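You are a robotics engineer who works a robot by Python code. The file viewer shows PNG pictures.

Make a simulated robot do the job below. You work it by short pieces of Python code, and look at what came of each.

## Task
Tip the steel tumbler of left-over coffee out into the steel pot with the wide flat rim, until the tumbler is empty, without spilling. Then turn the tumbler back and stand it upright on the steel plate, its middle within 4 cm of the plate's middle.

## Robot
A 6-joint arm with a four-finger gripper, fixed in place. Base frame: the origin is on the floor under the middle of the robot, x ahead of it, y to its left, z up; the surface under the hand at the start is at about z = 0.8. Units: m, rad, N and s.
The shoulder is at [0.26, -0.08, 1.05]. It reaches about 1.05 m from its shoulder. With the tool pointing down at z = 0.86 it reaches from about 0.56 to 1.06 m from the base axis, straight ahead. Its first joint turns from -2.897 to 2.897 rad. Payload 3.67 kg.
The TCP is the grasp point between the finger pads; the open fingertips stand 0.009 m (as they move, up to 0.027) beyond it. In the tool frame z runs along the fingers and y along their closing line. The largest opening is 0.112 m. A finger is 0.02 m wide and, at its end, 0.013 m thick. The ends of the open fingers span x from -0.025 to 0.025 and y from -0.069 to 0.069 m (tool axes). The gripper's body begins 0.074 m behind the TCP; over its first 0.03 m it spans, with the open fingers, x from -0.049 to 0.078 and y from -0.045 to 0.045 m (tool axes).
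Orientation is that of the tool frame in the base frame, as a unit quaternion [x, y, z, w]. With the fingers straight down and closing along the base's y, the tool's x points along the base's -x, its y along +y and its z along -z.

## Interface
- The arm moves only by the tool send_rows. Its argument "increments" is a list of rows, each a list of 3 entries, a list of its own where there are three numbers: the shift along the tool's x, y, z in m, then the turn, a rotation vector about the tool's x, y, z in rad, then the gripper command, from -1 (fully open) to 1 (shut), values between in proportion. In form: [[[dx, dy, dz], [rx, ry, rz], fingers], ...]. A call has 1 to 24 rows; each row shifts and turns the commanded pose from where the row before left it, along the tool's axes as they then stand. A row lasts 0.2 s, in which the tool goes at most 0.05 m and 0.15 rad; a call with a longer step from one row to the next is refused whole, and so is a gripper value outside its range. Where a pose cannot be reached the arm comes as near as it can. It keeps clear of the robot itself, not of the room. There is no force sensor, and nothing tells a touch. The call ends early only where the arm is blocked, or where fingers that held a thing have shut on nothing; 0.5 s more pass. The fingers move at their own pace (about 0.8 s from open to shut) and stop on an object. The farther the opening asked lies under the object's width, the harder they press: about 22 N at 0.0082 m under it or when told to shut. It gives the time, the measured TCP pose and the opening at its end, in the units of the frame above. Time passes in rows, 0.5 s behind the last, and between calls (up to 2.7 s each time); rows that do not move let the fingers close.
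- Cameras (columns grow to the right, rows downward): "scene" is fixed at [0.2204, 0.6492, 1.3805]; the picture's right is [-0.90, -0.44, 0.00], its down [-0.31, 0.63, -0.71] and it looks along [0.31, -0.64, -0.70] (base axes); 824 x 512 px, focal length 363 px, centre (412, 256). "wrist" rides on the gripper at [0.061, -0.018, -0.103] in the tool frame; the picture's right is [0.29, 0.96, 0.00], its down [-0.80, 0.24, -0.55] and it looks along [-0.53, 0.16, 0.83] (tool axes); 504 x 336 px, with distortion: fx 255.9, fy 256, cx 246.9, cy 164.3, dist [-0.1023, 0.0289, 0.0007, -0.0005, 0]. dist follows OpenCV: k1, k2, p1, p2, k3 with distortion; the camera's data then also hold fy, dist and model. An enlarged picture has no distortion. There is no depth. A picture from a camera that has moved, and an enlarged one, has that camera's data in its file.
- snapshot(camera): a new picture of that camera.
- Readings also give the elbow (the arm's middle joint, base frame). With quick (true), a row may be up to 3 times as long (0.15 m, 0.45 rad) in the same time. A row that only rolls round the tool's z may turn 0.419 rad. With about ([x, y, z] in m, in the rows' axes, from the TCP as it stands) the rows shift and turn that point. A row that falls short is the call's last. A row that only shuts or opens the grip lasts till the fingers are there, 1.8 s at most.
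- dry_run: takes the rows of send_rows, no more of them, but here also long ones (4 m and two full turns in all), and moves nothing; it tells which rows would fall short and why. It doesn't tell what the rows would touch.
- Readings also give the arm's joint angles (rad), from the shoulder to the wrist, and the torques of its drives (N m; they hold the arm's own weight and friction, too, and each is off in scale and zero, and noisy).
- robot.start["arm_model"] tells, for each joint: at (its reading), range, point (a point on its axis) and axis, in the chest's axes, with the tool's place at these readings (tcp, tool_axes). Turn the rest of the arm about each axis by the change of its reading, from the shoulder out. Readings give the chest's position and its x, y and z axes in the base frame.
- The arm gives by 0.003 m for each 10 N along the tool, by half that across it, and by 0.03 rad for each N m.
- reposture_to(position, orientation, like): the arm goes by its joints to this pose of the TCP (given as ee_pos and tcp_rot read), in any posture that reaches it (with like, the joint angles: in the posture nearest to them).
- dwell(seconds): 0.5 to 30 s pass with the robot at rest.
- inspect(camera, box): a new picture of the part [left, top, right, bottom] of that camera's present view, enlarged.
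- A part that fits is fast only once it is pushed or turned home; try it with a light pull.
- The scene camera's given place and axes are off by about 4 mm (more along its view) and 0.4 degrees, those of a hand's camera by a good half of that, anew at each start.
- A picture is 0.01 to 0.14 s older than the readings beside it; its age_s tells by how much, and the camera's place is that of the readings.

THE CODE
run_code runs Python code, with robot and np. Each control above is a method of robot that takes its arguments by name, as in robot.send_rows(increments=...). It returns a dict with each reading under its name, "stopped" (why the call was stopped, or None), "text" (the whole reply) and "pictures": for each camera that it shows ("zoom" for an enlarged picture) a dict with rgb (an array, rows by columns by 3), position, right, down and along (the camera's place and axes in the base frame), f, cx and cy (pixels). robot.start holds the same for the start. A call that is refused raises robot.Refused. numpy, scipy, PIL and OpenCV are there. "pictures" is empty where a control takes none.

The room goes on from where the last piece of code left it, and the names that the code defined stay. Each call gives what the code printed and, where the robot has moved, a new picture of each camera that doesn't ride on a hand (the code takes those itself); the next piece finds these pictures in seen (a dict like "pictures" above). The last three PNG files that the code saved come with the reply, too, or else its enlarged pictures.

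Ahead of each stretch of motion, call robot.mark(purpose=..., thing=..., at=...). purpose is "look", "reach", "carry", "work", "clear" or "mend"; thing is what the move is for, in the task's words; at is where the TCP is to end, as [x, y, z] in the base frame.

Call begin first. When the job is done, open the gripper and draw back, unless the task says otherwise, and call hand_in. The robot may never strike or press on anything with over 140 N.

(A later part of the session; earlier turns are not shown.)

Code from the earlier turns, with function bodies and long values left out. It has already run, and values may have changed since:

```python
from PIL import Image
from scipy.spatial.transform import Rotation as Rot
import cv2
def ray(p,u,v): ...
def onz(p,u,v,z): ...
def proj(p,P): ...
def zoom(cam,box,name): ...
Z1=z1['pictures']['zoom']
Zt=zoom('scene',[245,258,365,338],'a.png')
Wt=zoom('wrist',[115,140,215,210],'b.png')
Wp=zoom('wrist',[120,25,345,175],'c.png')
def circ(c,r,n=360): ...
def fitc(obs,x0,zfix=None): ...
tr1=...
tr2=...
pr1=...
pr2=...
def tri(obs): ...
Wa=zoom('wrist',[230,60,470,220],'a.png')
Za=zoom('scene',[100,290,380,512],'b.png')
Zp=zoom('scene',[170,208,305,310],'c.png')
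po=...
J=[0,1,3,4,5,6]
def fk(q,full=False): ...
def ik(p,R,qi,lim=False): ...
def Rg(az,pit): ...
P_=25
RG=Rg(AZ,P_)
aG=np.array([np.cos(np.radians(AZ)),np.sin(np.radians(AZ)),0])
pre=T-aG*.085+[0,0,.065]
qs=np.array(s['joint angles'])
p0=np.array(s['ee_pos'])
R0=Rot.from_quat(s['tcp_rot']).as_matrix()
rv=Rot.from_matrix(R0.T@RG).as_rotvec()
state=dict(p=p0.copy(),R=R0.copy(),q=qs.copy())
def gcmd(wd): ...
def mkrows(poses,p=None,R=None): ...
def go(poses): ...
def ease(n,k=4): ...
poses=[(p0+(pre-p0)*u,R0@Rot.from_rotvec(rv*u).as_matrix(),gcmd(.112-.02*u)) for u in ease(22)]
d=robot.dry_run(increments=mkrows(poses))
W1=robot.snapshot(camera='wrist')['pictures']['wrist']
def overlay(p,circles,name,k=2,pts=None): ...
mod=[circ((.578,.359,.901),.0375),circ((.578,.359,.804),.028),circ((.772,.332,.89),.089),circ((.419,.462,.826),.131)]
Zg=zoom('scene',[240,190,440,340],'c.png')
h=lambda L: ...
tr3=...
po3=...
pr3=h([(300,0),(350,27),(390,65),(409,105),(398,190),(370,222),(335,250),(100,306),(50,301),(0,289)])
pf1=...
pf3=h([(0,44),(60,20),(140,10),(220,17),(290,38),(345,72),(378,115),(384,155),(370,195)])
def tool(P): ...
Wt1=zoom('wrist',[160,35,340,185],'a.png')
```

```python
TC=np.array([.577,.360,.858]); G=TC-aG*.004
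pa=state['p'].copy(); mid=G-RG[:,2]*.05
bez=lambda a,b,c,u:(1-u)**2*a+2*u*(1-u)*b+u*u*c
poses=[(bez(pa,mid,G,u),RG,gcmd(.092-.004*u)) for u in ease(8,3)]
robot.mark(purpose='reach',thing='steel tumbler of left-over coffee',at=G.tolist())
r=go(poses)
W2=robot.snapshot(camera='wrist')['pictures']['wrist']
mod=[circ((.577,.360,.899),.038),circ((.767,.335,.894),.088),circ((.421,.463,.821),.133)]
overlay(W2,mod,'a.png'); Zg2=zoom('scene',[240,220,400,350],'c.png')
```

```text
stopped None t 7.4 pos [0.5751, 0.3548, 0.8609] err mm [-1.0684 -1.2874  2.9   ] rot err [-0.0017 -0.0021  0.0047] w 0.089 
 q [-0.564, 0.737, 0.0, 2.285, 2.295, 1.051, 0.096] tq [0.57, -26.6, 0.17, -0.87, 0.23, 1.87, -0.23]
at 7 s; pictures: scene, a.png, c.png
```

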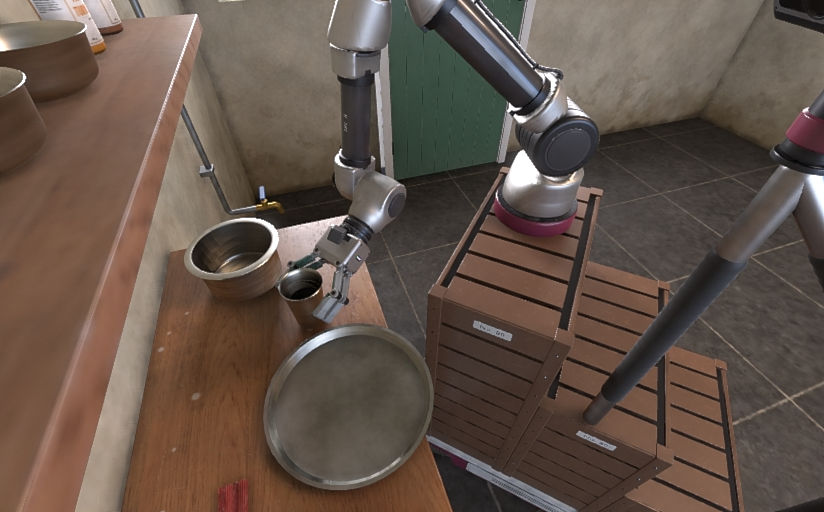

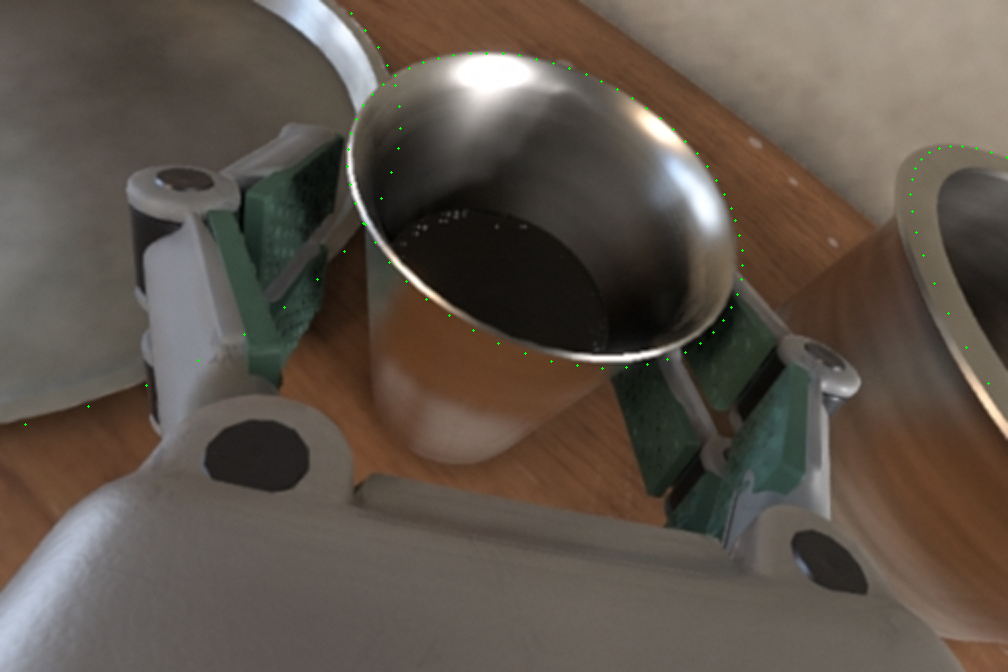

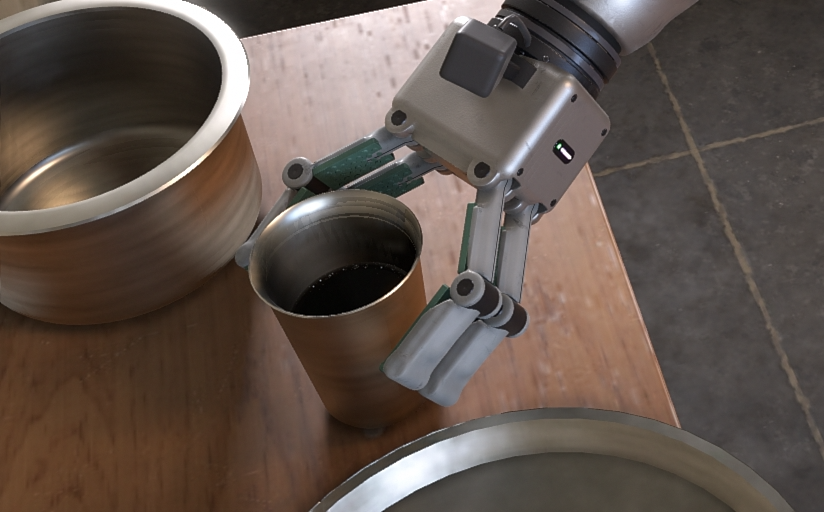

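```python
sn=robot.snapshot(camera='wrist'); print(sn['text']); W2=sn['pictures']['wrist']
tr4=h([(346,160),(354,120),(385,82),(430,59),(490,52),(560,63),(630,95),(690,147),(725,202),(738,260),(728,305),(695,340),(650,357),(600,362),(540,352),(470,324),(410,280),(365,222)])
x,e=fitc([(W2,tr4),(W1,tr3),(Wt,tr2)],[.58,.36,.9,.04]); print(x,e, tool(np.array([x[0],x[1],.861])))
x,e=fitc([(W2,tr4)],[.58,.36,.9,.04],.899); print(x,e, tool(np.array([x[0],x[1],.861])))
print(W2['position'], state['pm']+state['Rm']@np.array([.061,-.018,-.103]))
po4=h([(894,205),(900,168),(925,148),(965,143),(1000,149),(905,262),(935,330),(970,392),(1000,430)])
print('pot',fitc([(Zp,po),(W1,po3),(W2,po4)],[.77,.33,.9,.09]),fitc([(W1,po3),(W2,po4)],[.77,.33,.9,.09]))
```

```text
taken
[0.5768 0.3606 0.8991 0.0378] 0.0006 [0.0026 0.0005 0.0054]
[0.5767 0.3607 0.899  0.0377] 0.0002 [0.0027 0.0004 0.0055]
[0.5422 0.2919 0.9596] [0.5435 0.2925 0.9598]
pot (array([0.7658, 0.3355, 0.8931, 0.0892]), np.float64(0.0025)) (array([0.7639, 0.337 , 0.8927, 0.0892]), np.float64(0.0016))
at 7 s; pictures: none, as the robot has not moved
```

```python
robot.mark(purpose='reach',thing='steel tumbler of left-over coffee',at=G.tolist())
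GH=gcmd(.045)
r=go([(G,RG,GH)])
W3=robot.snapshot(camera='wrist')['pictures']['wrist']
mod=[circ((.5768,.3606,.899),.0378),circ((.765,.336,.893),.089),circ((.421,.463,.821),.133)]
overlay(W3,mod,'a.png'); Zg3=zoom('scene',[240,220,400,350],'c.png')
```

```text
stopped None t 8.4 pos [0.5752, 0.3547, 0.8609] err mm [-0.9684 -1.3874  2.9   ] rot err [-0.0043  0.0028  0.0026] w 0.0672 
 q [-0.564, 0.735, 0.0, 2.285, 2.293, 1.049, 0.101] tq [0.57, -26.73, 0.27, -1.03, 0.22, 2.29, -0.28]
at 8 s; pictures: scene, a.png, c.png
```

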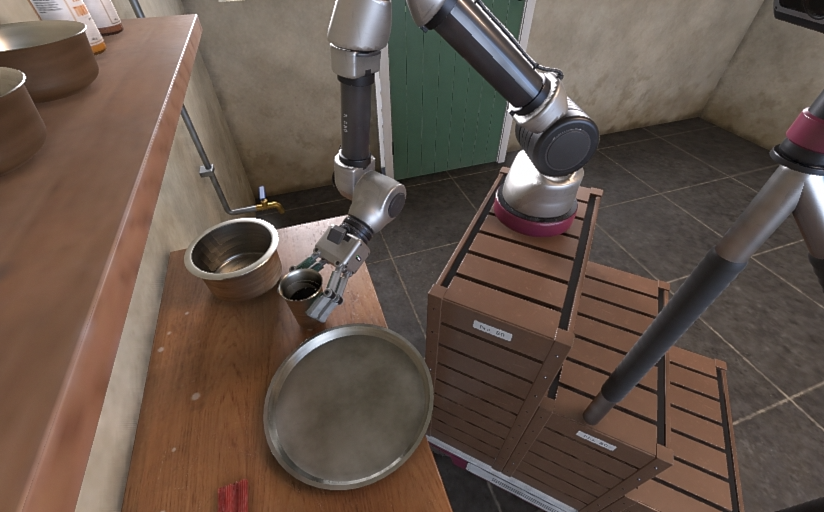

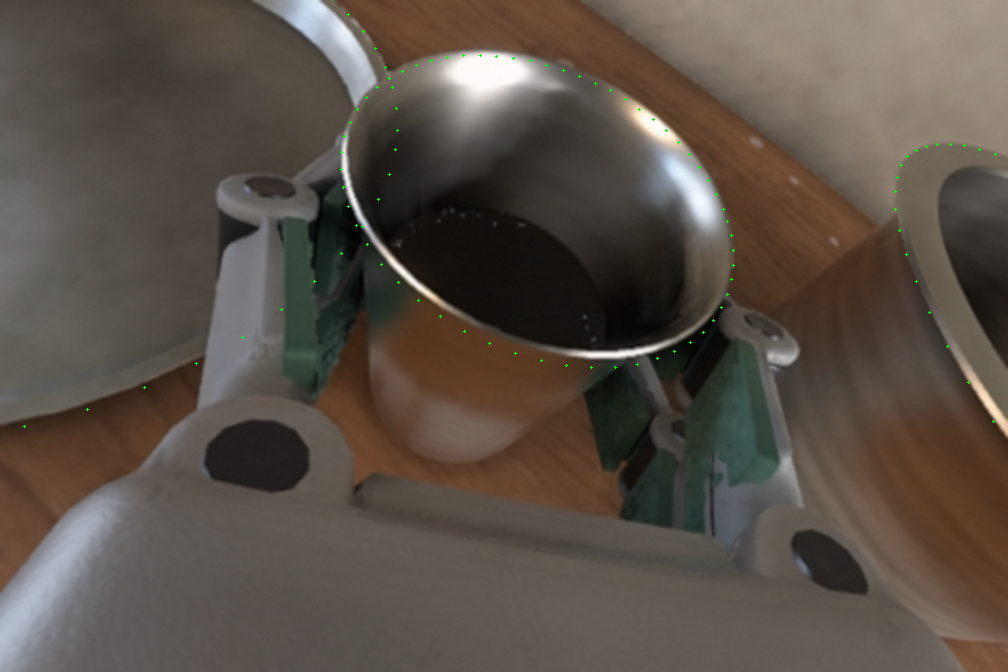

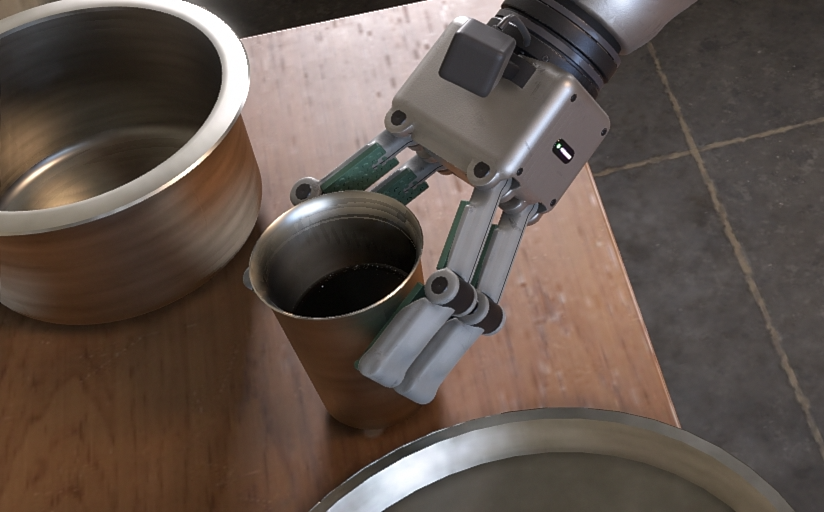

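```python
Rm=state['Rm']; pm=state['pm']
c_t=Rm.T@np.array([0,0,1.]); rim_t=Rm.T@(np.array([.5768,.361,.8995])-pm); HC=.099
y_t=np.array([0,1.,0]); y_t=y_t-c_t*(c_t@y_t); y_t/=np.linalg.norm(y_t); f_t=np.cross(c_t,y_t)
print(c_t,rim_t,f_t)
def box(x,y,z_,n=5): return np.array(np.meshgrid(np.linspace(*x,n),np.linspace(*y,n),np.linspace(*z_,n))).reshape(3,-1).T
fing=[]
for sg in (1,-1):
    fing+= [box((-.025,.025),(sg*.033,sg*.047),(-.02,.024)), box((-.029,.029),(sg*.036,sg*.055),(-.037,-.019)), box((-.025,.025),(sg*.025,sg*.05),(-.075,-.035))]
hand=np.vstack(fing+[box((-.049,.049),(-.045,.045),(-.16,-.074)),box((.04,.095),(-.045,.01),(-.135,-.085))])
ang=np.linspace(0,2*np.pi,24,endpoint=False)
cup=np.vstack([rim_t-c_t*hh+rr*(np.outer(np.cos(ang),y_t)+np.outer(np.sin(ang),f_t)) for hh,rr in [(0,.038)]+[(hh,.035-.008*hh/HC) for hh in np.linspace(.008,HC,9)]])
def Rpour(th,be,az):
    th,be=np.radians([th,be]); rad=np.cos(be)*y_t+np.sin(be)*f_t
    g=-np.cos(th)*c_t+np.sin(th)*rad; up=-g
    fw=np.array([0,0,1.])-up*up[2]; fw/=np.linalg.norm(fw)
    a=np.array([np.cos(np.radians(az)),np.sin(np.radians(az)),0]); U=np.array([0,0,1.])
    R=np.stack([a,np.cross(U,a),U],1)@np.stack([fw,np.cross(up,fw),up],0)
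    d=R@(np.sin(th)*c_t+np.cos(th)*rad)
    return R,rim_t+.038*rad,d
POT=np.array([.765,.336,.893])
for th in (48,60,75,90,120):
    for be in (13,25,35,45,55):
        R,lip,d=Rpour(th,be,70); H=(hand-lip)@R.T; m=H[:,2]<0
        q,e,sv=ik(POT+[0,0,.055]-d*.02-R@lip,R,[-.5,.6,0,2,2,.8,1.5])
        print(th,be,'pitch',round(np.degrees(np.arcsin(-R[2,2]))),'d az',round(np.degrees(np.arctan2(d[1],d[0]))),'clear',np.hypot(H[m,0],H[m,1]).min().round(4) if m.any() else None,'low',H[:,2].min().round(3),q[J].round(2),round(sv,3),fk(q,True)[2][5].round(2))
```

```text
[ 0.9043 -0.0019 -0.427 ] [ 0.0377  0.0002 -0.0106] [0.427  0.     0.9043]
48 13 pitch 26 d az -32 clear 0.0081 low -0.054 [-0.52  0.57  2.03  2.13  0.75  1.45] 0.084 [0.62 0.17 1.05]
48 25 pitch 35 d az -24 clear 0.01 low -0.052 [-0.57  0.51  1.98  1.91  0.56  1.73] 0.063 [0.63 0.18 1.09]
48 35 pitch 42 d az -18 clear 0.011 low -0.05 [-0.63  0.47  1.94  1.59  0.43  2.09] 0.051 [0.63 0.19 1.11]
48 45 pitch 50 d az -10 clear 0.017 low -0.047 [-0.7   0.45  1.91  1.16  0.36  2.54] 0.049 [0.64 0.2  1.13]
48 55 pitch 57 d az -1 clear 0.0218 low -0.042 [-0.76  0.43  1.91  0.76  0.37  2.91] 0.057 [0.64 0.21 1.15]
60 13 pitch 23 d az -37 clear 0.0112 low -0.043 [-0.51  0.57  2.02  2.15  0.8   1.65] 0.089 [0.63 0.17 1.06]
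60 25 pitch 33 d az -32 clear 0.0142 low -0.041 [-0.57  0.51  1.96  1.91  0.57  1.99] 0.064 [0.63 0.18 1.09]
60 35 pitch 41 d az -28 clear 0.0162 low -0.038 [-0.65  0.47  1.9   1.54  0.42  2.44] 0.051 [0.64 0.2  1.12]
60 45 pitch 50 d az -24 clear 0.021 low -0.034 [-0.74  0.45  1.86  1.02  0.36  3.03] 0.051 [0.64 0.22 1.15]
60 55 pitch 59 d az -20 clear 0.0249 low -0.029 [-0.81  0.45  1.84  0.57  0.4   3.52] 0.064 [0.65 0.24 1.17]
75 13 pitch 18 d az -42 clear 0.0148 low -0.027 [-0.49  0.59  2.02  2.19  0.9   1.87] 0.1 [0.63 0.17 1.05]
75 25 pitch 29 d az -41 clear 0.0188 low -0.025 [-0.54  0.52  1.96  1.98  0.64  2.21] 0.072 [0.64 0.18 1.09]
75 35 pitch 38 d az -41 clear 0.0221 low -0.021 [-0.62  0.48  1.87  1.63  0.47  2.68] 0.055 [0.65 0.2  1.12]
75 45 pitch 47 d az -41 clear 0.0248 low -0.02 [-0.72  0.47  1.81  1.11  0.38  3.34] 0.052 [0.66 0.23 1.15]
75 55 pitch 56 d az -43 clear 0.0276 low -0.016 [-0.8   0.48  1.77  0.62  0.41  3.96] 0.065 [0.67 0.25 1.18]
90 13 pitch 12 d az -46 clear 0.0172 low -0.013 [-0.46  0.62  2.02  2.23  1.03  2.06] 0.113 [0.64 0.16 1.04]
90 25 pitch 22 d az -48 clear 0.0204 low -0.015 [-0.5   0.54  1.97  2.07  0.77  2.37] 0.086 [0.65 0.17 1.08]
90 35 pitch 31 d az -50 clear 0.023 low -0.015 [-0.56  0.5   1.89  1.83  0.57  2.75] 0.065 [0.65 0.19 1.11]
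90 45 pitch 40 d az -54 clear 0.0267 low -0.013 [-0.64  0.48  1.8   1.42  0.44  3.31] 0.055 [0.66 0.21 1.14]
90 55 pitch 48 d az -59 clear 0.0289 low -0.01 [-0.72  0.49  1.74  0.95  0.41  3.97] 0.059 [0.68 0.24 1.17]
120 13 pitch -2 d az -48 clear 0.0219 low -0.017 [-0.4   0.72  2.01  2.29  1.33  2.44] 0.143 [0.66 0.13 0.99]
120 25 pitch 7 d az -54 clear 0.0307 low -0.004 [-0.41  0.64  1.99  2.22  1.12  2.63] 0.123 [0.66 0.14 1.03]
120 35 pitch 14 d az -60 clear None low 0.0 [-0.43  0.59  1.96  2.13  0.96  2.83] 0.106 [0.67 0.15 1.06]
120 45 pitch 20 d az -67 clear None low 0.002 [-0.46  0.55  1.92  2.02  0.81  3.08] 0.091 [0.67 0.15 1.08]
120 55 pitch 25 d az -75 clear None low 0.004 [-0.49  0.53  1.86  1.88  0.69  3.37] 0.079 [0.68 0.16 1.11]
at 8 s; pictures: none, as the robot has not moved
```

```python
allp=np.vstack([hand,cup])
def potclear(p,R):
    W=allp@R.T+p; rr=np.hypot(W[:,0]-POT[0],W[:,1]-POT[1])
    dr=np.maximum(0,np.maximum(rr-.09,.074-rr)); dz=np.maximum(0,W[:,2]-POT[2]); return np.hypot(dr,dz).min()
def pourpose(th):
    be=np.interp(th,[38,90,118],[22,25,28]); R,lip,d=Rpour(th,be,70)
    L=POT+[0,0,np.interp(th,[38,50,60,75,90,118],[.074,.060,.050,.038,.03,.03])]-d*np.interp(th,[38,50,90,118],[.028,.022,.018,.012])
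    return L-R@lip,R,L
p38,R38,_=pourpose(38)
rvc=Rot.from_matrix(RG.T@R38).as_rotvec()
carry=[]
for u in ease(16,4):
    w_=np.clip((u-.2)/.8,0,1); w_=w_**1.4
    carry.append((bez(G,G+[0,0,.125],p38,u),RG@Rot.from_rotvec(rvc*w_).as_matrix(),GH))
def check(poses,q=None):
    q=state['q'] if q is None else q
    for p,R,g in poses:
        q,e,sv=ik(p,R,q); print(p,'tilt',round(np.degrees(np.arccos(np.clip((R@c_t)[2],-1,1))),1),'pot',round(potclear(p,R),3),'low',round((allp@R.T+p)[:,2].min(),3),q[J].round(2),round(sv,3))
    return q
q=check(carry)
ths=np.r_[40.5,44,47,np.linspace(49.5,90,16),94.5,101,108,114,118]
pour=[(*pourpose(t)[:2],GH) for t in ths]; print(len(pour)); q=check(pour,q)
print(max(np.linalg.norm(r_[1]) for r_ in mkrows(carry+pour)))
print(robot.dry_run(increments=mkrows(carry+pour[2::3]))['text'])
```

```text
[0.5762 0.3561 0.8611] tilt 0.3 pot 0.046 low 0.801 [-0.57  0.75  2.28  2.3   1.05  0.1 ] 0.109
[0.5764 0.3561 0.869 ] tilt 0.3 pot 0.047 low 0.808 [-0.57  0.72  2.28  2.29  1.04  0.12] 0.108
[0.5772 0.3561 0.8812] tilt 0.3 pot 0.047 low 0.821 [-0.57  0.69  2.28  2.28  1.02  0.14] 0.106
[0.5794 0.3562 0.8967] tilt 0.3 pot 0.047 low 0.836 [-0.57  0.64  2.28  2.26  0.99  0.18] 0.103
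[0.5831 0.3563 0.9121] tilt 0.8 pot 0.045 low 0.851 [-0.57  0.6   2.28  2.24  0.96  0.25] 0.1
[0.5884 0.3564 0.9255] tilt 3.1 pot 0.042 low 0.864 [-0.57  0.56  2.27  2.22  0.92  0.34] 0.097
[0.595  0.3566 0.9369] tilt 6.1 pot 0.037 low 0.874 [-0.57  0.53  2.26  2.2   0.88  0.44] 0.093
[0.6032 0.3568 0.9464] tilt 9.6 pot 0.034 low 0.882 [-0.57  0.5   2.24  2.19  0.84  0.55] 0.09
[0.6127 0.357  0.9539] tilt 13.5 pot 0.03 low 0.889 [-0.57  0.48  2.22  2.17  0.8   0.67] 0.086
[0.6238 0.3573 0.9595] tilt 17.8 pot 0.027 low 0.893 [-0.57  0.47  2.19  2.14  0.76  0.8 ] 0.082
[0.6362 0.3576 0.963 ] tilt 22.4 pot 0.023 low 0.896 [-0.56  0.46  2.16  2.11  0.72  0.95] 0.078
[0.6501 0.3579 0.9647] tilt 27.2 pot 0.02 low 0.898 [-0.56  0.46  2.12  2.07  0.68  1.1 ] 0.074
[0.6639 0.3583 0.9644] tilt 31.7 pot 0.018 low 0.898 [-0.56  0.47  2.08  2.03  0.64  1.25] 0.071
[0.6746 0.3585 0.9633] tilt 35.1 pot 0.014 low 0.897 [-0.56  0.48  2.05  1.99  0.61  1.36] 0.068
[0.6815 0.3587 0.9621] tilt 37.2 pot 0.01 low 0.896 [-0.56  0.48  2.03  1.97  0.6   1.43] 0.067
[0.6841 0.3588 0.9616] tilt 38.0 pot 0.008 low 0.896 [-0.56  0.48  2.02  1.96  0.59  1.46] 0.066
24
[0.6857 0.3605 0.9612] tilt 40.5 pot 0.01 low 0.896 [-0.56  0.49  2.02  1.95  0.59  1.52] 0.066
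[0.6882 0.3628 0.9605] tilt 44.0 pot 0.011 low 0.897 [-0.56  0.49  2.01  1.95  0.59  1.6 ] 0.066
[0.6906 0.3646 0.96  ] tilt 47.0 pot 0.01 low 0.897 [-0.56  0.5   2.    1.95  0.59  1.66] 0.066
[0.6926 0.3659 0.9595] tilt 49.5 pot 0.009 low 0.898 [-0.56  0.51  1.99  1.95  0.59  1.72] 0.066
[0.6942 0.3676 0.9594] tilt 52.2 pot 0.009 low 0.899 [-0.56  0.51  1.99  1.96  0.59  1.77] 0.066
[0.6958 0.3692 0.9593] tilt 54.9 pot 0.008 low 0.9 [-0.56  0.51  1.98  1.96  0.6   1.82] 0.067
[0.6974 0.3707 0.9592] tilt 57.6 pot 0.008 low 0.901 [-0.56  0.52  1.98  1.97  0.6   1.86] 0.067
[0.6992 0.372  0.9591] tilt 60.3 pot 0.009 low 0.902 [-0.56  0.53  1.98  1.98  0.61  1.91] 0.068
[0.7011 0.3731 0.9595] tilt 63.0 pot 0.009 low 0.902 [-0.55  0.53  1.97  1.99  0.62  1.95] 0.069
[0.7031 0.374  0.9598] tilt 65.7 pot 0.01 low 0.903 [-0.55  0.54  1.97  2.    0.63  1.99] 0.071
[0.7051 0.3748 0.9601] tilt 68.4 pot 0.011 low 0.904 [-0.55  0.54  1.97  2.01  0.64  2.03] 0.072
[0.7072 0.3753 0.9603] tilt 71.1 pot 0.012 low 0.905 [-0.54  0.55  1.97  2.02  0.66  2.07] 0.074
[0.7094 0.3757 0.9605] tilt 73.8 pot 0.013 low 0.906 [-0.54  0.55  1.97  2.04  0.67  2.11] 0.076
[0.7115 0.3759 0.961 ] tilt 76.5 pot 0.014 low 0.907 [-0.53  0.56  1.97  2.05  0.69  2.14] 0.078
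[0.7137 0.3758 0.9617] tilt 79.2 pot 0.016 low 0.909 [-0.52  0.57  1.97  2.06  0.71  2.17] 0.08
[0.7159 0.3756 0.9624] tilt 81.9 pot 0.017 low 0.908 [-0.52  0.57  1.97  2.07  0.73  2.21] 0.082
[0.7181 0.3752 0.963 ] tilt 84.6 pot 0.019 low 0.908 [-0.51  0.58  1.97  2.09  0.75  2.24] 0.084
[0.7203 0.3746 0.9636] tilt 87.3 pot 0.02 low 0.908 [-0.5   0.59  1.97  2.1   0.78  2.27] 0.087
[0.7225 0.3738 0.964 ] tilt 90.0 pot 0.02 low 0.908 [-0.49  0.59  1.97  2.11  0.8   2.3 ] 0.09
[0.7265 0.3718 0.9669] tilt 94.5 pot 0.024 low 0.91 [-0.48  0.6   1.97  2.13  0.84  2.36] 0.094
[0.732  0.3681 0.9707] tilt 101.0 pot 0.03 low 0.913 [-0.46  0.62  1.97  2.15  0.9   2.44] 0.1
[0.7377 0.3632 0.9741] tilt 108.0 pot 0.035 low 0.916 [-0.44  0.64  1.98  2.16  0.97  2.52] 0.108
[0.7424 0.3584 0.9764] tilt 114.0 pot 0.035 low 0.92 [-0.42  0.66  1.98  2.18  1.04  2.59] 0.114
[0.7454 0.3549 0.9776] tilt 118.0 pot 0.033 low 0.921 [-0.4   0.67  1.98  2.19  1.08  2.63] 0.119
0.12705291158581974
every row is in reach
at 8 s; pictures: scene
```

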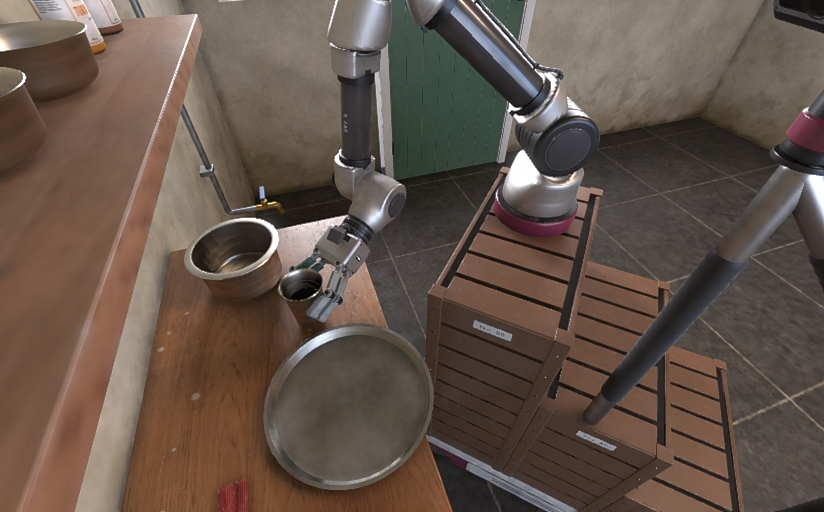

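```python
def pourpose(th):
    be=np.interp(th,[38,90,118],[22,25,28]); R,lip,d=Rpour(th,be,70)
    L=POT+[0,0,np.interp(th,[35,50,60,75,90,118],[.085,.067,.057,.043,.031,.028])]-d*np.interp(th,[35,50,90,118],[.029,.022,.018,.012])
    return L-R@lip,R,L
p35,R35,_=pourpose(35)
rvc=Rot.from_matrix(RG.T@R35).as_rotvec()
carry=[(bez(G,G+[0,0,.13],p35,u),RG@Rot.from_rotvec(rvc*np.clip((u-.2)/.8,0,1)**1.4).as_matrix(),GH) for u in ease(18,5)]
print(min(potclear(p,R) for p,R,g in carry))
robot.mark(purpose='carry',thing='steel tumbler of left-over coffee',at=p35.tolist())
r=go(carry)
def cupmod():
    t=np.linspace(0,2*np.pi,360); C=np.outer(np.cos(t),y_t)+np.outer(np.sin(t),f_t)
    return [(rim_t+.038*C)@state['Rm'].T+state['pm'],(rim_t-c_t*HC+.027*C)@state['Rm'].T+state['pm']]
W4=robot.snapshot(camera='wrist')['pictures']['wrist']
overlay(W4,cupmod()+[circ(POT,.089)],'a.png'); Z4=zoom('scene',[160,150,360,310],'c.png'); overlay(Z4,cupmod()+[circ(POT,.089)],'c.png',1)
```

```text
0.011482538441003906
stopped None t 12.3 pos [0.6808, 0.3554, 0.9716] err mm [-1.9725 -0.8096  1.8831] rot err [ 0.0035 -0.0044  0.0006] w 0.0672 
 q [-0.557, 0.449, 0.0, 2.039, 1.934, 0.588, 1.428] tq [0.71, -26.34, 0.3, -7.22, 1.1, 1.71, -0.29]
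at 13 s; pictures: scene, a.png, c.png
```

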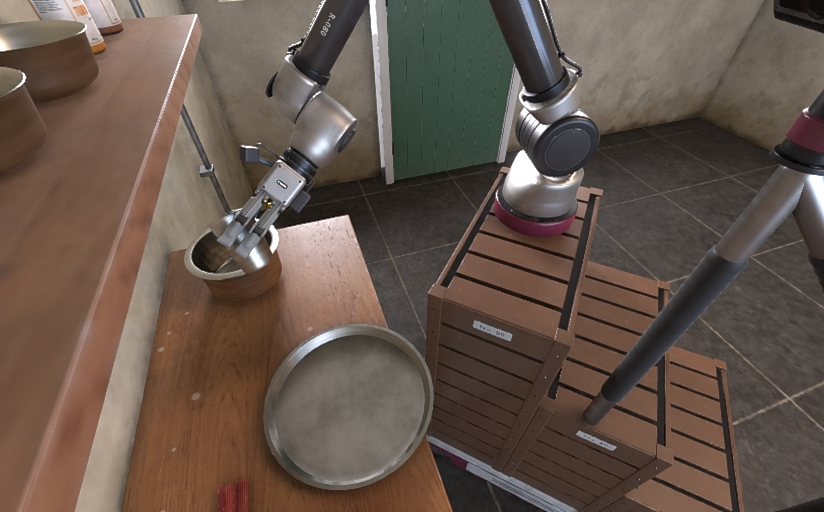

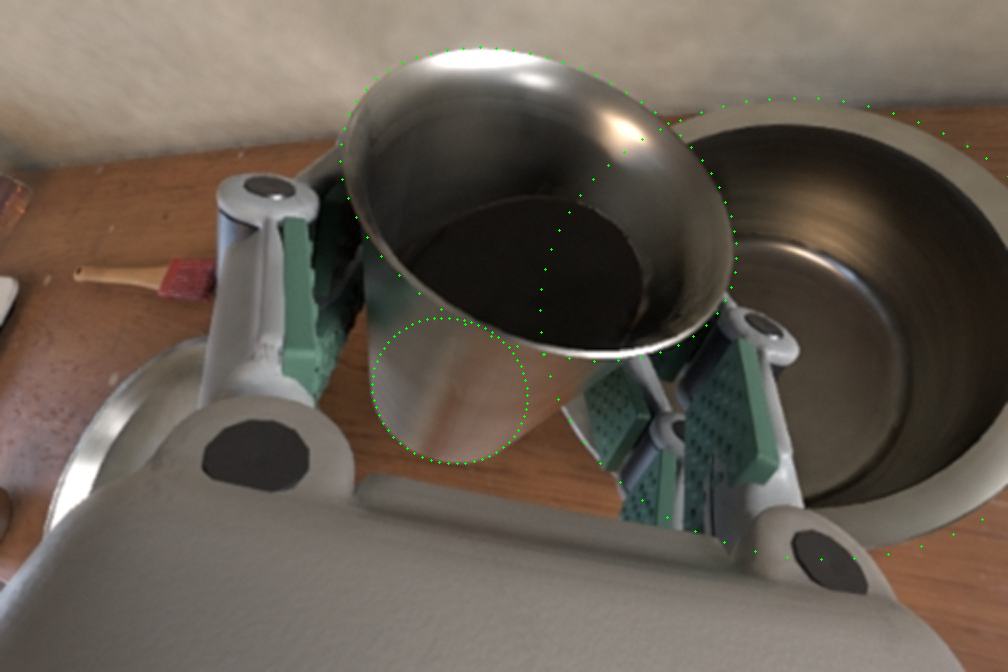

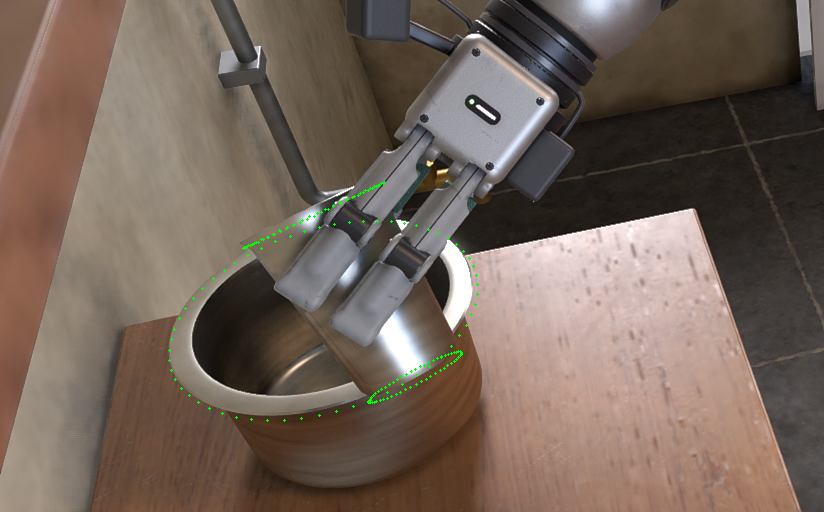

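```python
ths1=np.r_[37,40.5,44,np.linspace(47,88,21)]
ths2=[90.5,95,101,107,112.5,116.5,118,118,118,118,118,118]
pour1=[(*pourpose(t)[:2],GH) for t in ths1]; pour2=[(*pourpose(t)[:2],GH) for t in ths2]
print(min(potclear(p,R) for p,R,g in pour1+pour2))
robot.mark(purpose='work',thing='tip the tumbler of coffee out into the steel pot',at=pour2[-1][0].tolist())
r=go(pour1)
W5=robot.snapshot(camera='wrist')['pictures']['wrist']; overlay(W5,[],'a.png')
if r['stopped'] is None:
    r=go(pour2)
W6=robot.snapshot(camera='wrist')['pictures']['wrist']; overlay(W6,[],'b.png')
Z6=zoom('scene',[160,150,360,310],'c.png')
```

```text
0.012239153893368875
stopped None t 18.1 pos [0.7188, 0.3747, 0.9672] err mm [-2.1029  0.2704  1.9923] rot err [0.0031 0.0014 0.0003] w 0.0672 
 q [-0.499, 0.571, 0.0, 1.979, 2.096, 0.78, 2.288] tq [0.38, -28.06, 0.18, -6.24, 0.96, 1.81, -0.2]
stopped None t 21.2 pos [0.7436, 0.3521, 0.9783] err mm [-1.7544 -2.8273  2.7221] rot err [0.0018 0.004  0.0036] w 0.0672 
 q [-0.4, 0.661, 0.0, 1.99, 2.183, 1.086, 2.63] tq [0.66, -29.07, 0.31, -5.35, 0.97, 2.13, -0.23]
at 21 s; pictures: scene, a.png, b.png, c.png
```

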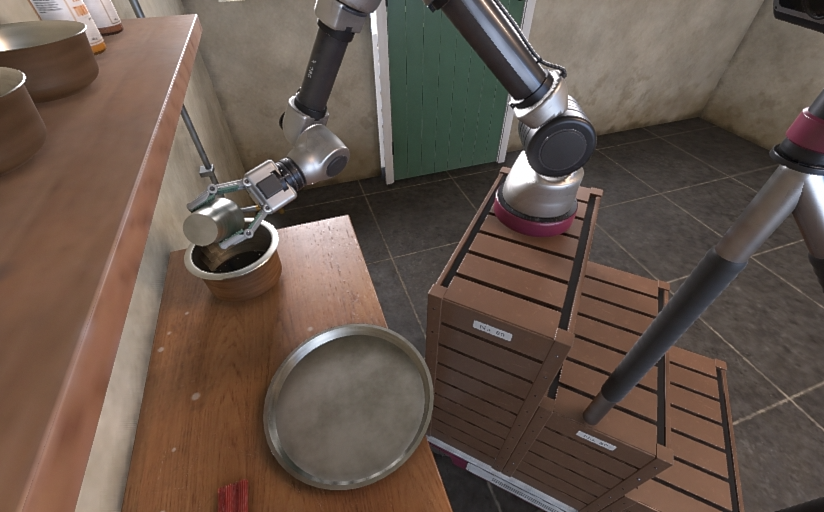

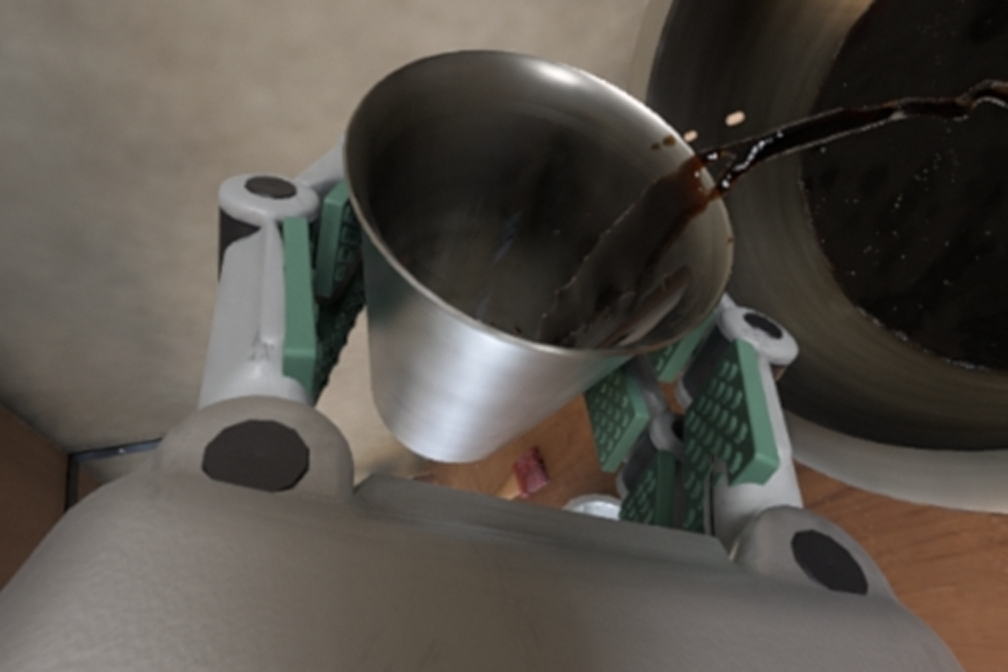

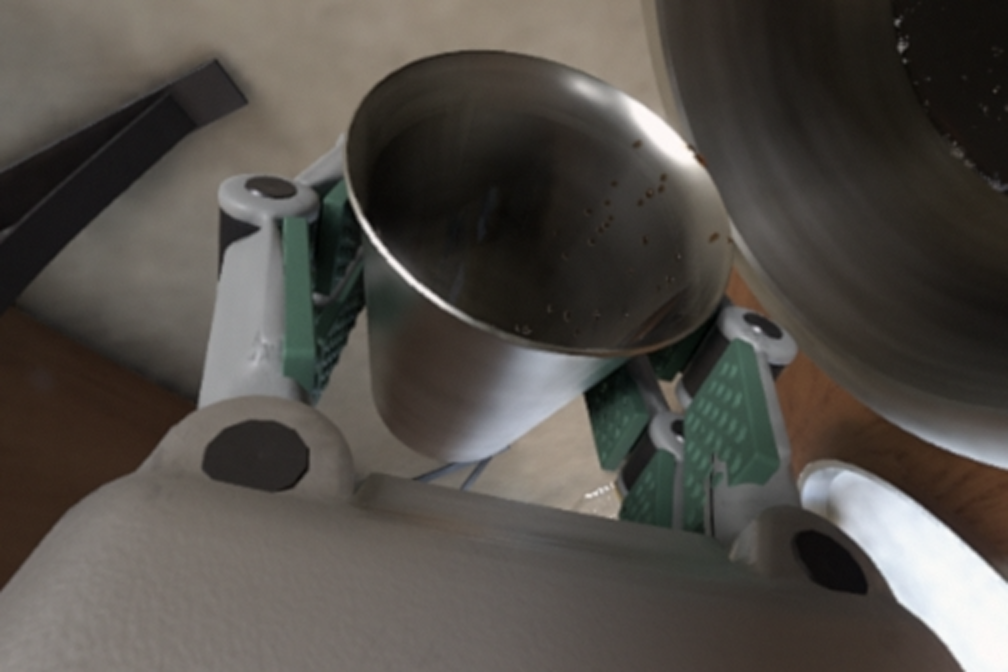

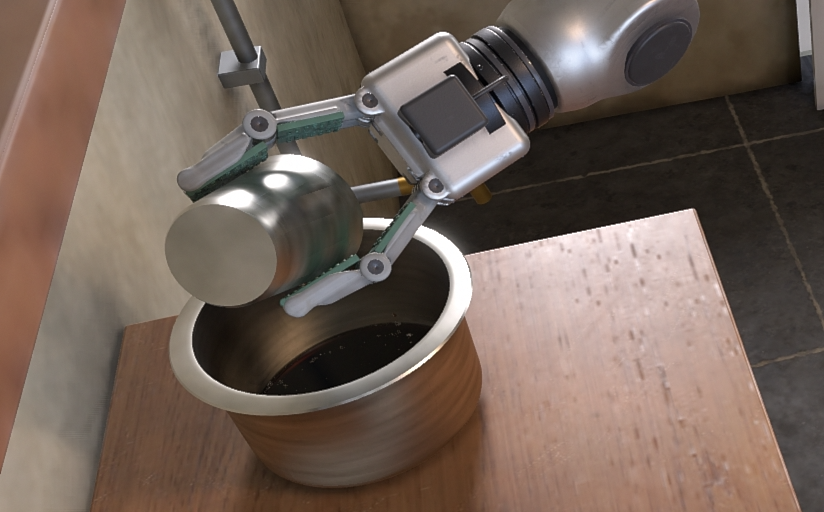

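```python
zoom('wrist',[160,15,420,190],'a.png')
PL=np.array([.421,.463]); AZP=94; RP=Rg(AZP,P_); aP=np.array([np.cos(np.radians(AZP)),np.sin(np.radians(AZP)),0])
GP=np.r_[PL,G[2]]-aP*.005; hov=GP+[0,0,.016]
path=[(pourpose(t)[0]+[0,0,.014*min(1,(118-t)/45)],pourpose(t)[1]) for t in np.linspace(118,50,100)]
pa,Ra=path[-1]; rvb=Rot.from_matrix(Ra.T@RP).as_rotvec(); ctl=np.r_[hov[:2],.985]
for u in np.linspace(0,1,200)[1:]:
    w_=1-(1-min(1,u/.75))**2
    path.append((bez(pa,ctl,hov,u),Ra@Rot.from_rotvec(rvb*w_).as_matrix()))
ds=[0]+[((np.linalg.norm(b[0]-a[0])/.042)**4+(Rot.from_matrix(a[1].T@b[1]).magnitude()/.14)**4)**.25 for a,b in zip(path,path[1:])]
S=np.cumsum(ds); print(S[-1])
v=np.r_[.35,.75,np.ones(16),.85,.7,.55,.4,.28,.15]; us=np.cumsum(v)/v.sum()
from scipy.spatial.transform import Slerp
sl=Slerp(S/S[-1],Rot.from_matrix([b for a,b in path])); PP=np.array([a for a,b in path])
back=[(np.array([np.interp(u,S/S[-1],PP[:,i]) for i in range(3)]),sl(min(u,1)).as_matrix(),GH) for u in us]
check(back); rows=mkrows(back); print(max(np.linalg.norm(r_[0]) for r_ in rows),max(np.linalg.norm(r_[1]) for r_ in rows))
print(robot.dry_run(increments=rows)['text'])
```

```text
20.568042000958943
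[0.7433 0.3574 0.9759] tilt 115.2 pot 0.034 low 0.919 [-0.41  0.66  1.98  2.18  1.05  2.6 ] 0.116
[0.7386 0.3624 0.9763] tilt 109.1 pot 0.038 low 0.919 [-0.43  0.64  1.98  2.17  0.98  2.54] 0.109
[0.7322 0.368  0.9759] tilt 101.2 pot 0.035 low 0.918 [-0.46  0.61  1.97  2.14  0.89  2.45] 0.1
[0.7255 0.3723 0.9745] tilt 93.4 pot 0.031 low 0.918 [-0.49  0.58  1.97  2.11  0.82  2.36] 0.091
[0.7191 0.375  0.9754] tilt 85.8 pot 0.031 low 0.92 [-0.51  0.56  1.97  2.07  0.75  2.29] 0.084
[0.713  0.3759 0.978 ] tilt 78.3 pot 0.032 low 0.925 [-0.53  0.53  1.96  2.02  0.68  2.22] 0.077
[0.7071 0.3753 0.9798] tilt 70.9 pot 0.031 low 0.924 [-0.55  0.51  1.96  1.97  0.63  2.14] 0.071
[0.7017 0.3734 0.9801] tilt 63.7 pot 0.03 low 0.923 [-0.56  0.49  1.96  1.93  0.6   2.05] 0.067
[0.6969 0.3702 0.9802] tilt 56.7 pot 0.029 low 0.922 [-0.57  0.47  1.97  1.9   0.58  1.94] 0.065
[0.6922 0.3664 0.9804] tilt 49.8 pot 0.03 low 0.919 [-0.57  0.46  1.98  1.89  0.57  1.81] 0.064
[0.6694 0.3742 0.9806] tilt 44.6 pot 0.031 low 0.917 [-0.59  0.46  2.03  1.96  0.62  1.6 ] 0.069
[0.6462 0.382  0.9803] tilt 39.2 pot 0.038 low 0.915 [-0.6   0.45  2.07  2.    0.67  1.42] 0.074
[0.6226 0.39   0.9794] tilt 33.8 pot 0.052 low 0.913 [-0.63  0.45  2.1   2.04  0.71  1.25] 0.079
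[0.5985 0.3981 0.9779] tilt 28.3 pot 0.07 low 0.911 [-0.65  0.46  2.13  2.06  0.76  1.1 ] 0.083
[0.5737 0.4065 0.9754] tilt 22.7 pot 0.085 low 0.909 [-0.68  0.46  2.15  2.08  0.79  0.95] 0.086
[0.548  0.4152 0.9717] tilt 17.1 pot 0.103 low 0.906 [-0.72  0.47  2.18  2.1   0.82  0.81] 0.088
[0.5211 0.4243 0.9661] tilt 11.6 pot 0.123 low 0.901 [-0.76  0.48  2.19  2.12  0.84  0.67] 0.09
[0.4922 0.434  0.9572] tilt 6.2 pot 0.145 low 0.894 [-0.81  0.5   2.21  2.14  0.86  0.52] 0.092
[0.4652 0.4432 0.9446] tilt 2.1 pot 0.166 low 0.883 [-0.86  0.53  2.23  2.19  0.88  0.39] 0.094
[0.4428 0.4508 0.9272] tilt 0.3 pot 0.183 low 0.867 [-0.9   0.57  2.24  2.25  0.91  0.29] 0.096
[0.4292 0.4553 0.9084] tilt 0.3 pot 0.193 low 0.848 [-0.93  0.62  2.25  2.31  0.94  0.22] 0.1
[0.4234 0.4573 0.8924] tilt 0.3 pot 0.198 low 0.832 [-0.94  0.66  2.26  2.35  0.97  0.17] 0.103
[0.4216 0.4579 0.8805] tilt 0.3 pot 0.199 low 0.82 [-0.94  0.7   2.25  2.37  0.99  0.15] 0.105
[0.4213 0.458  0.874 ] tilt 0.3 pot 0.199 low 0.813 [-0.94  0.71  2.25  2.37  1.    0.14] 0.107
0.03177305632747283 0.14372494231335248
every row is in reach
at 21 s; pictures: scene, a.png
```

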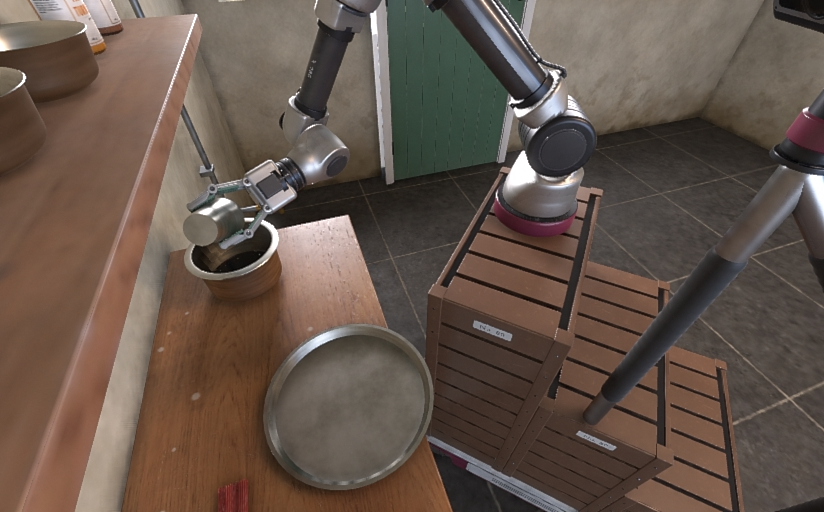

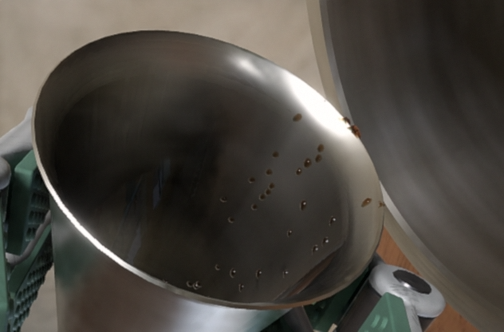

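```python
robot.mark(purpose='carry',thing='empty tumbler onto the steel plate',at=hov.tolist())
r=go(back)
W7=robot.snapshot(camera='wrist')['pictures']['wrist']
pm_=[circ((.421,.463,.821),.133),circ((.421,.463,.802),.116)]
overlay(W7,cupmod()+pm_,'a.png'); Z7=zoom('scene',[230,300,470,510],'b.png'); overlay(Z7,cupmod()+pm_,'b.png',1)
Zp2=zoom('scene',[150,200,370,350],'c.png')
```

```text
stopped None t 26.9 pos [0.4204, 0.459, 0.8752] err mm [-0.9488  0.9878  1.2   ] rot err [-0.0006  0.0042 -0.    ] w 0.0672 
 q [-0.942, 0.702, 0.0, 2.258, 2.375, 1.0, 0.14] tq [0.69, -26.99, 0.23, -2.1, 0.28, 2.12, -0.24]
at 27 s; pictures: scene, a.png, b.png, c.png
```

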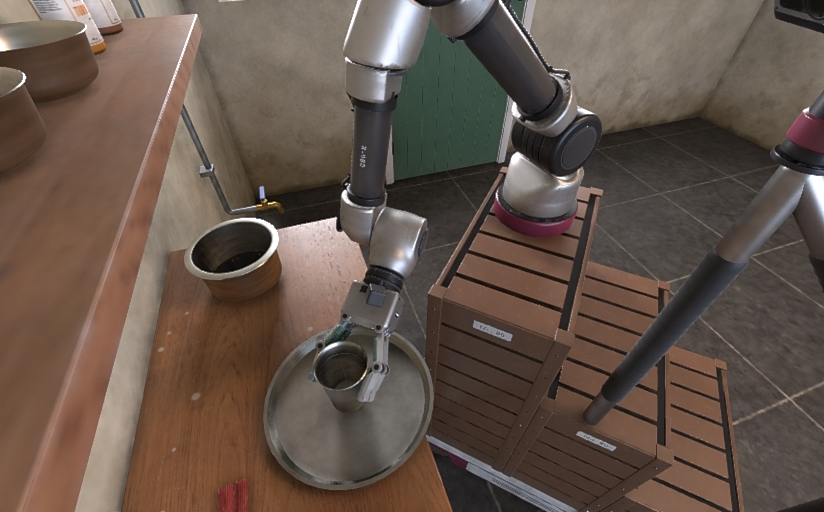

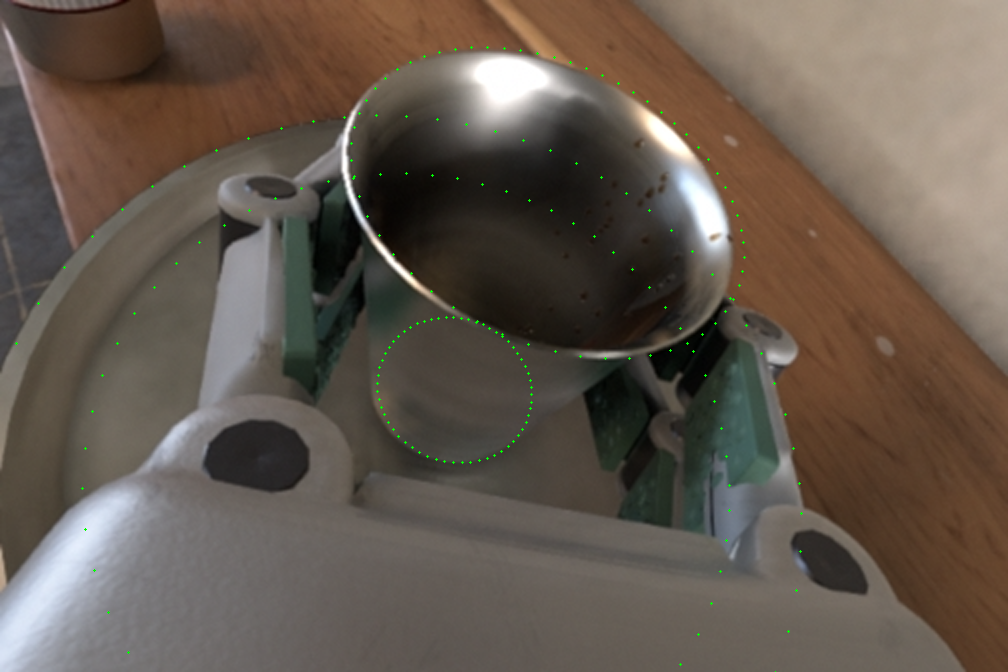

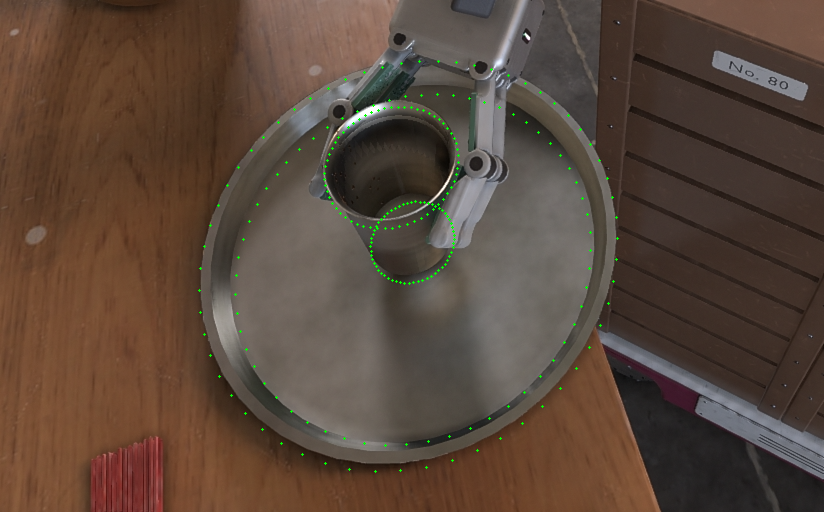

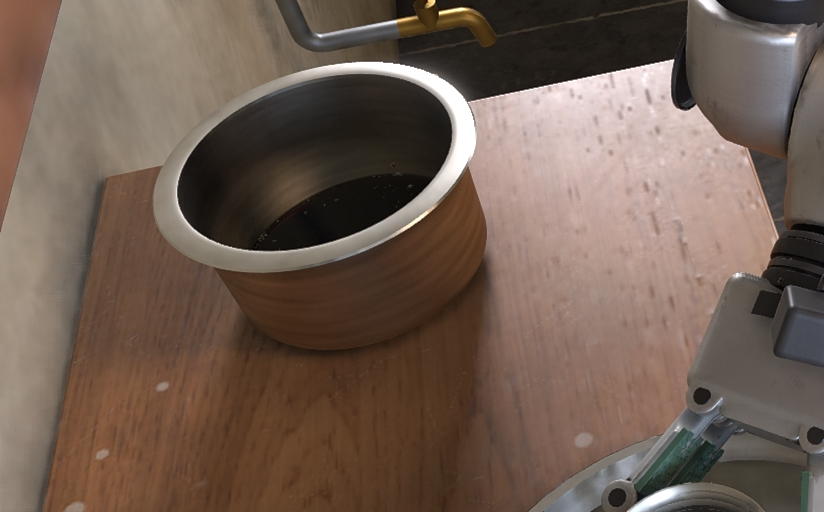

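```python
dn=hov-[0,0,.0145]
robot.mark(purpose='carry',thing='empty tumbler onto the steel plate',at=dn.tolist())
r=go([(hov+(dn-hov)*u,RP,GH) for u in (.35,.68,.88,1)])
W8=robot.snapshot(camera='wrist')['pictures']['wrist']; overlay(W8,cupmod(),'a.png')
Z8=zoom('scene',[290,330,410,440],'b.png')
```

```text
stopped None t 28.0 pos [0.4213, 0.4576, 0.8659] err mm [-0.0488 -0.4122  6.4   ] rot err [0.0007 0.0015 0.0016] w 0.0672 
 q [-0.937, 0.735, 0.0, 2.255, 2.382, 1.026, 0.115] tq [1.08, -23.12, 0.14, 0.19, 0.31, 0.11, -0.23]
at 28 s; pictures: scene, a.png, b.png
```

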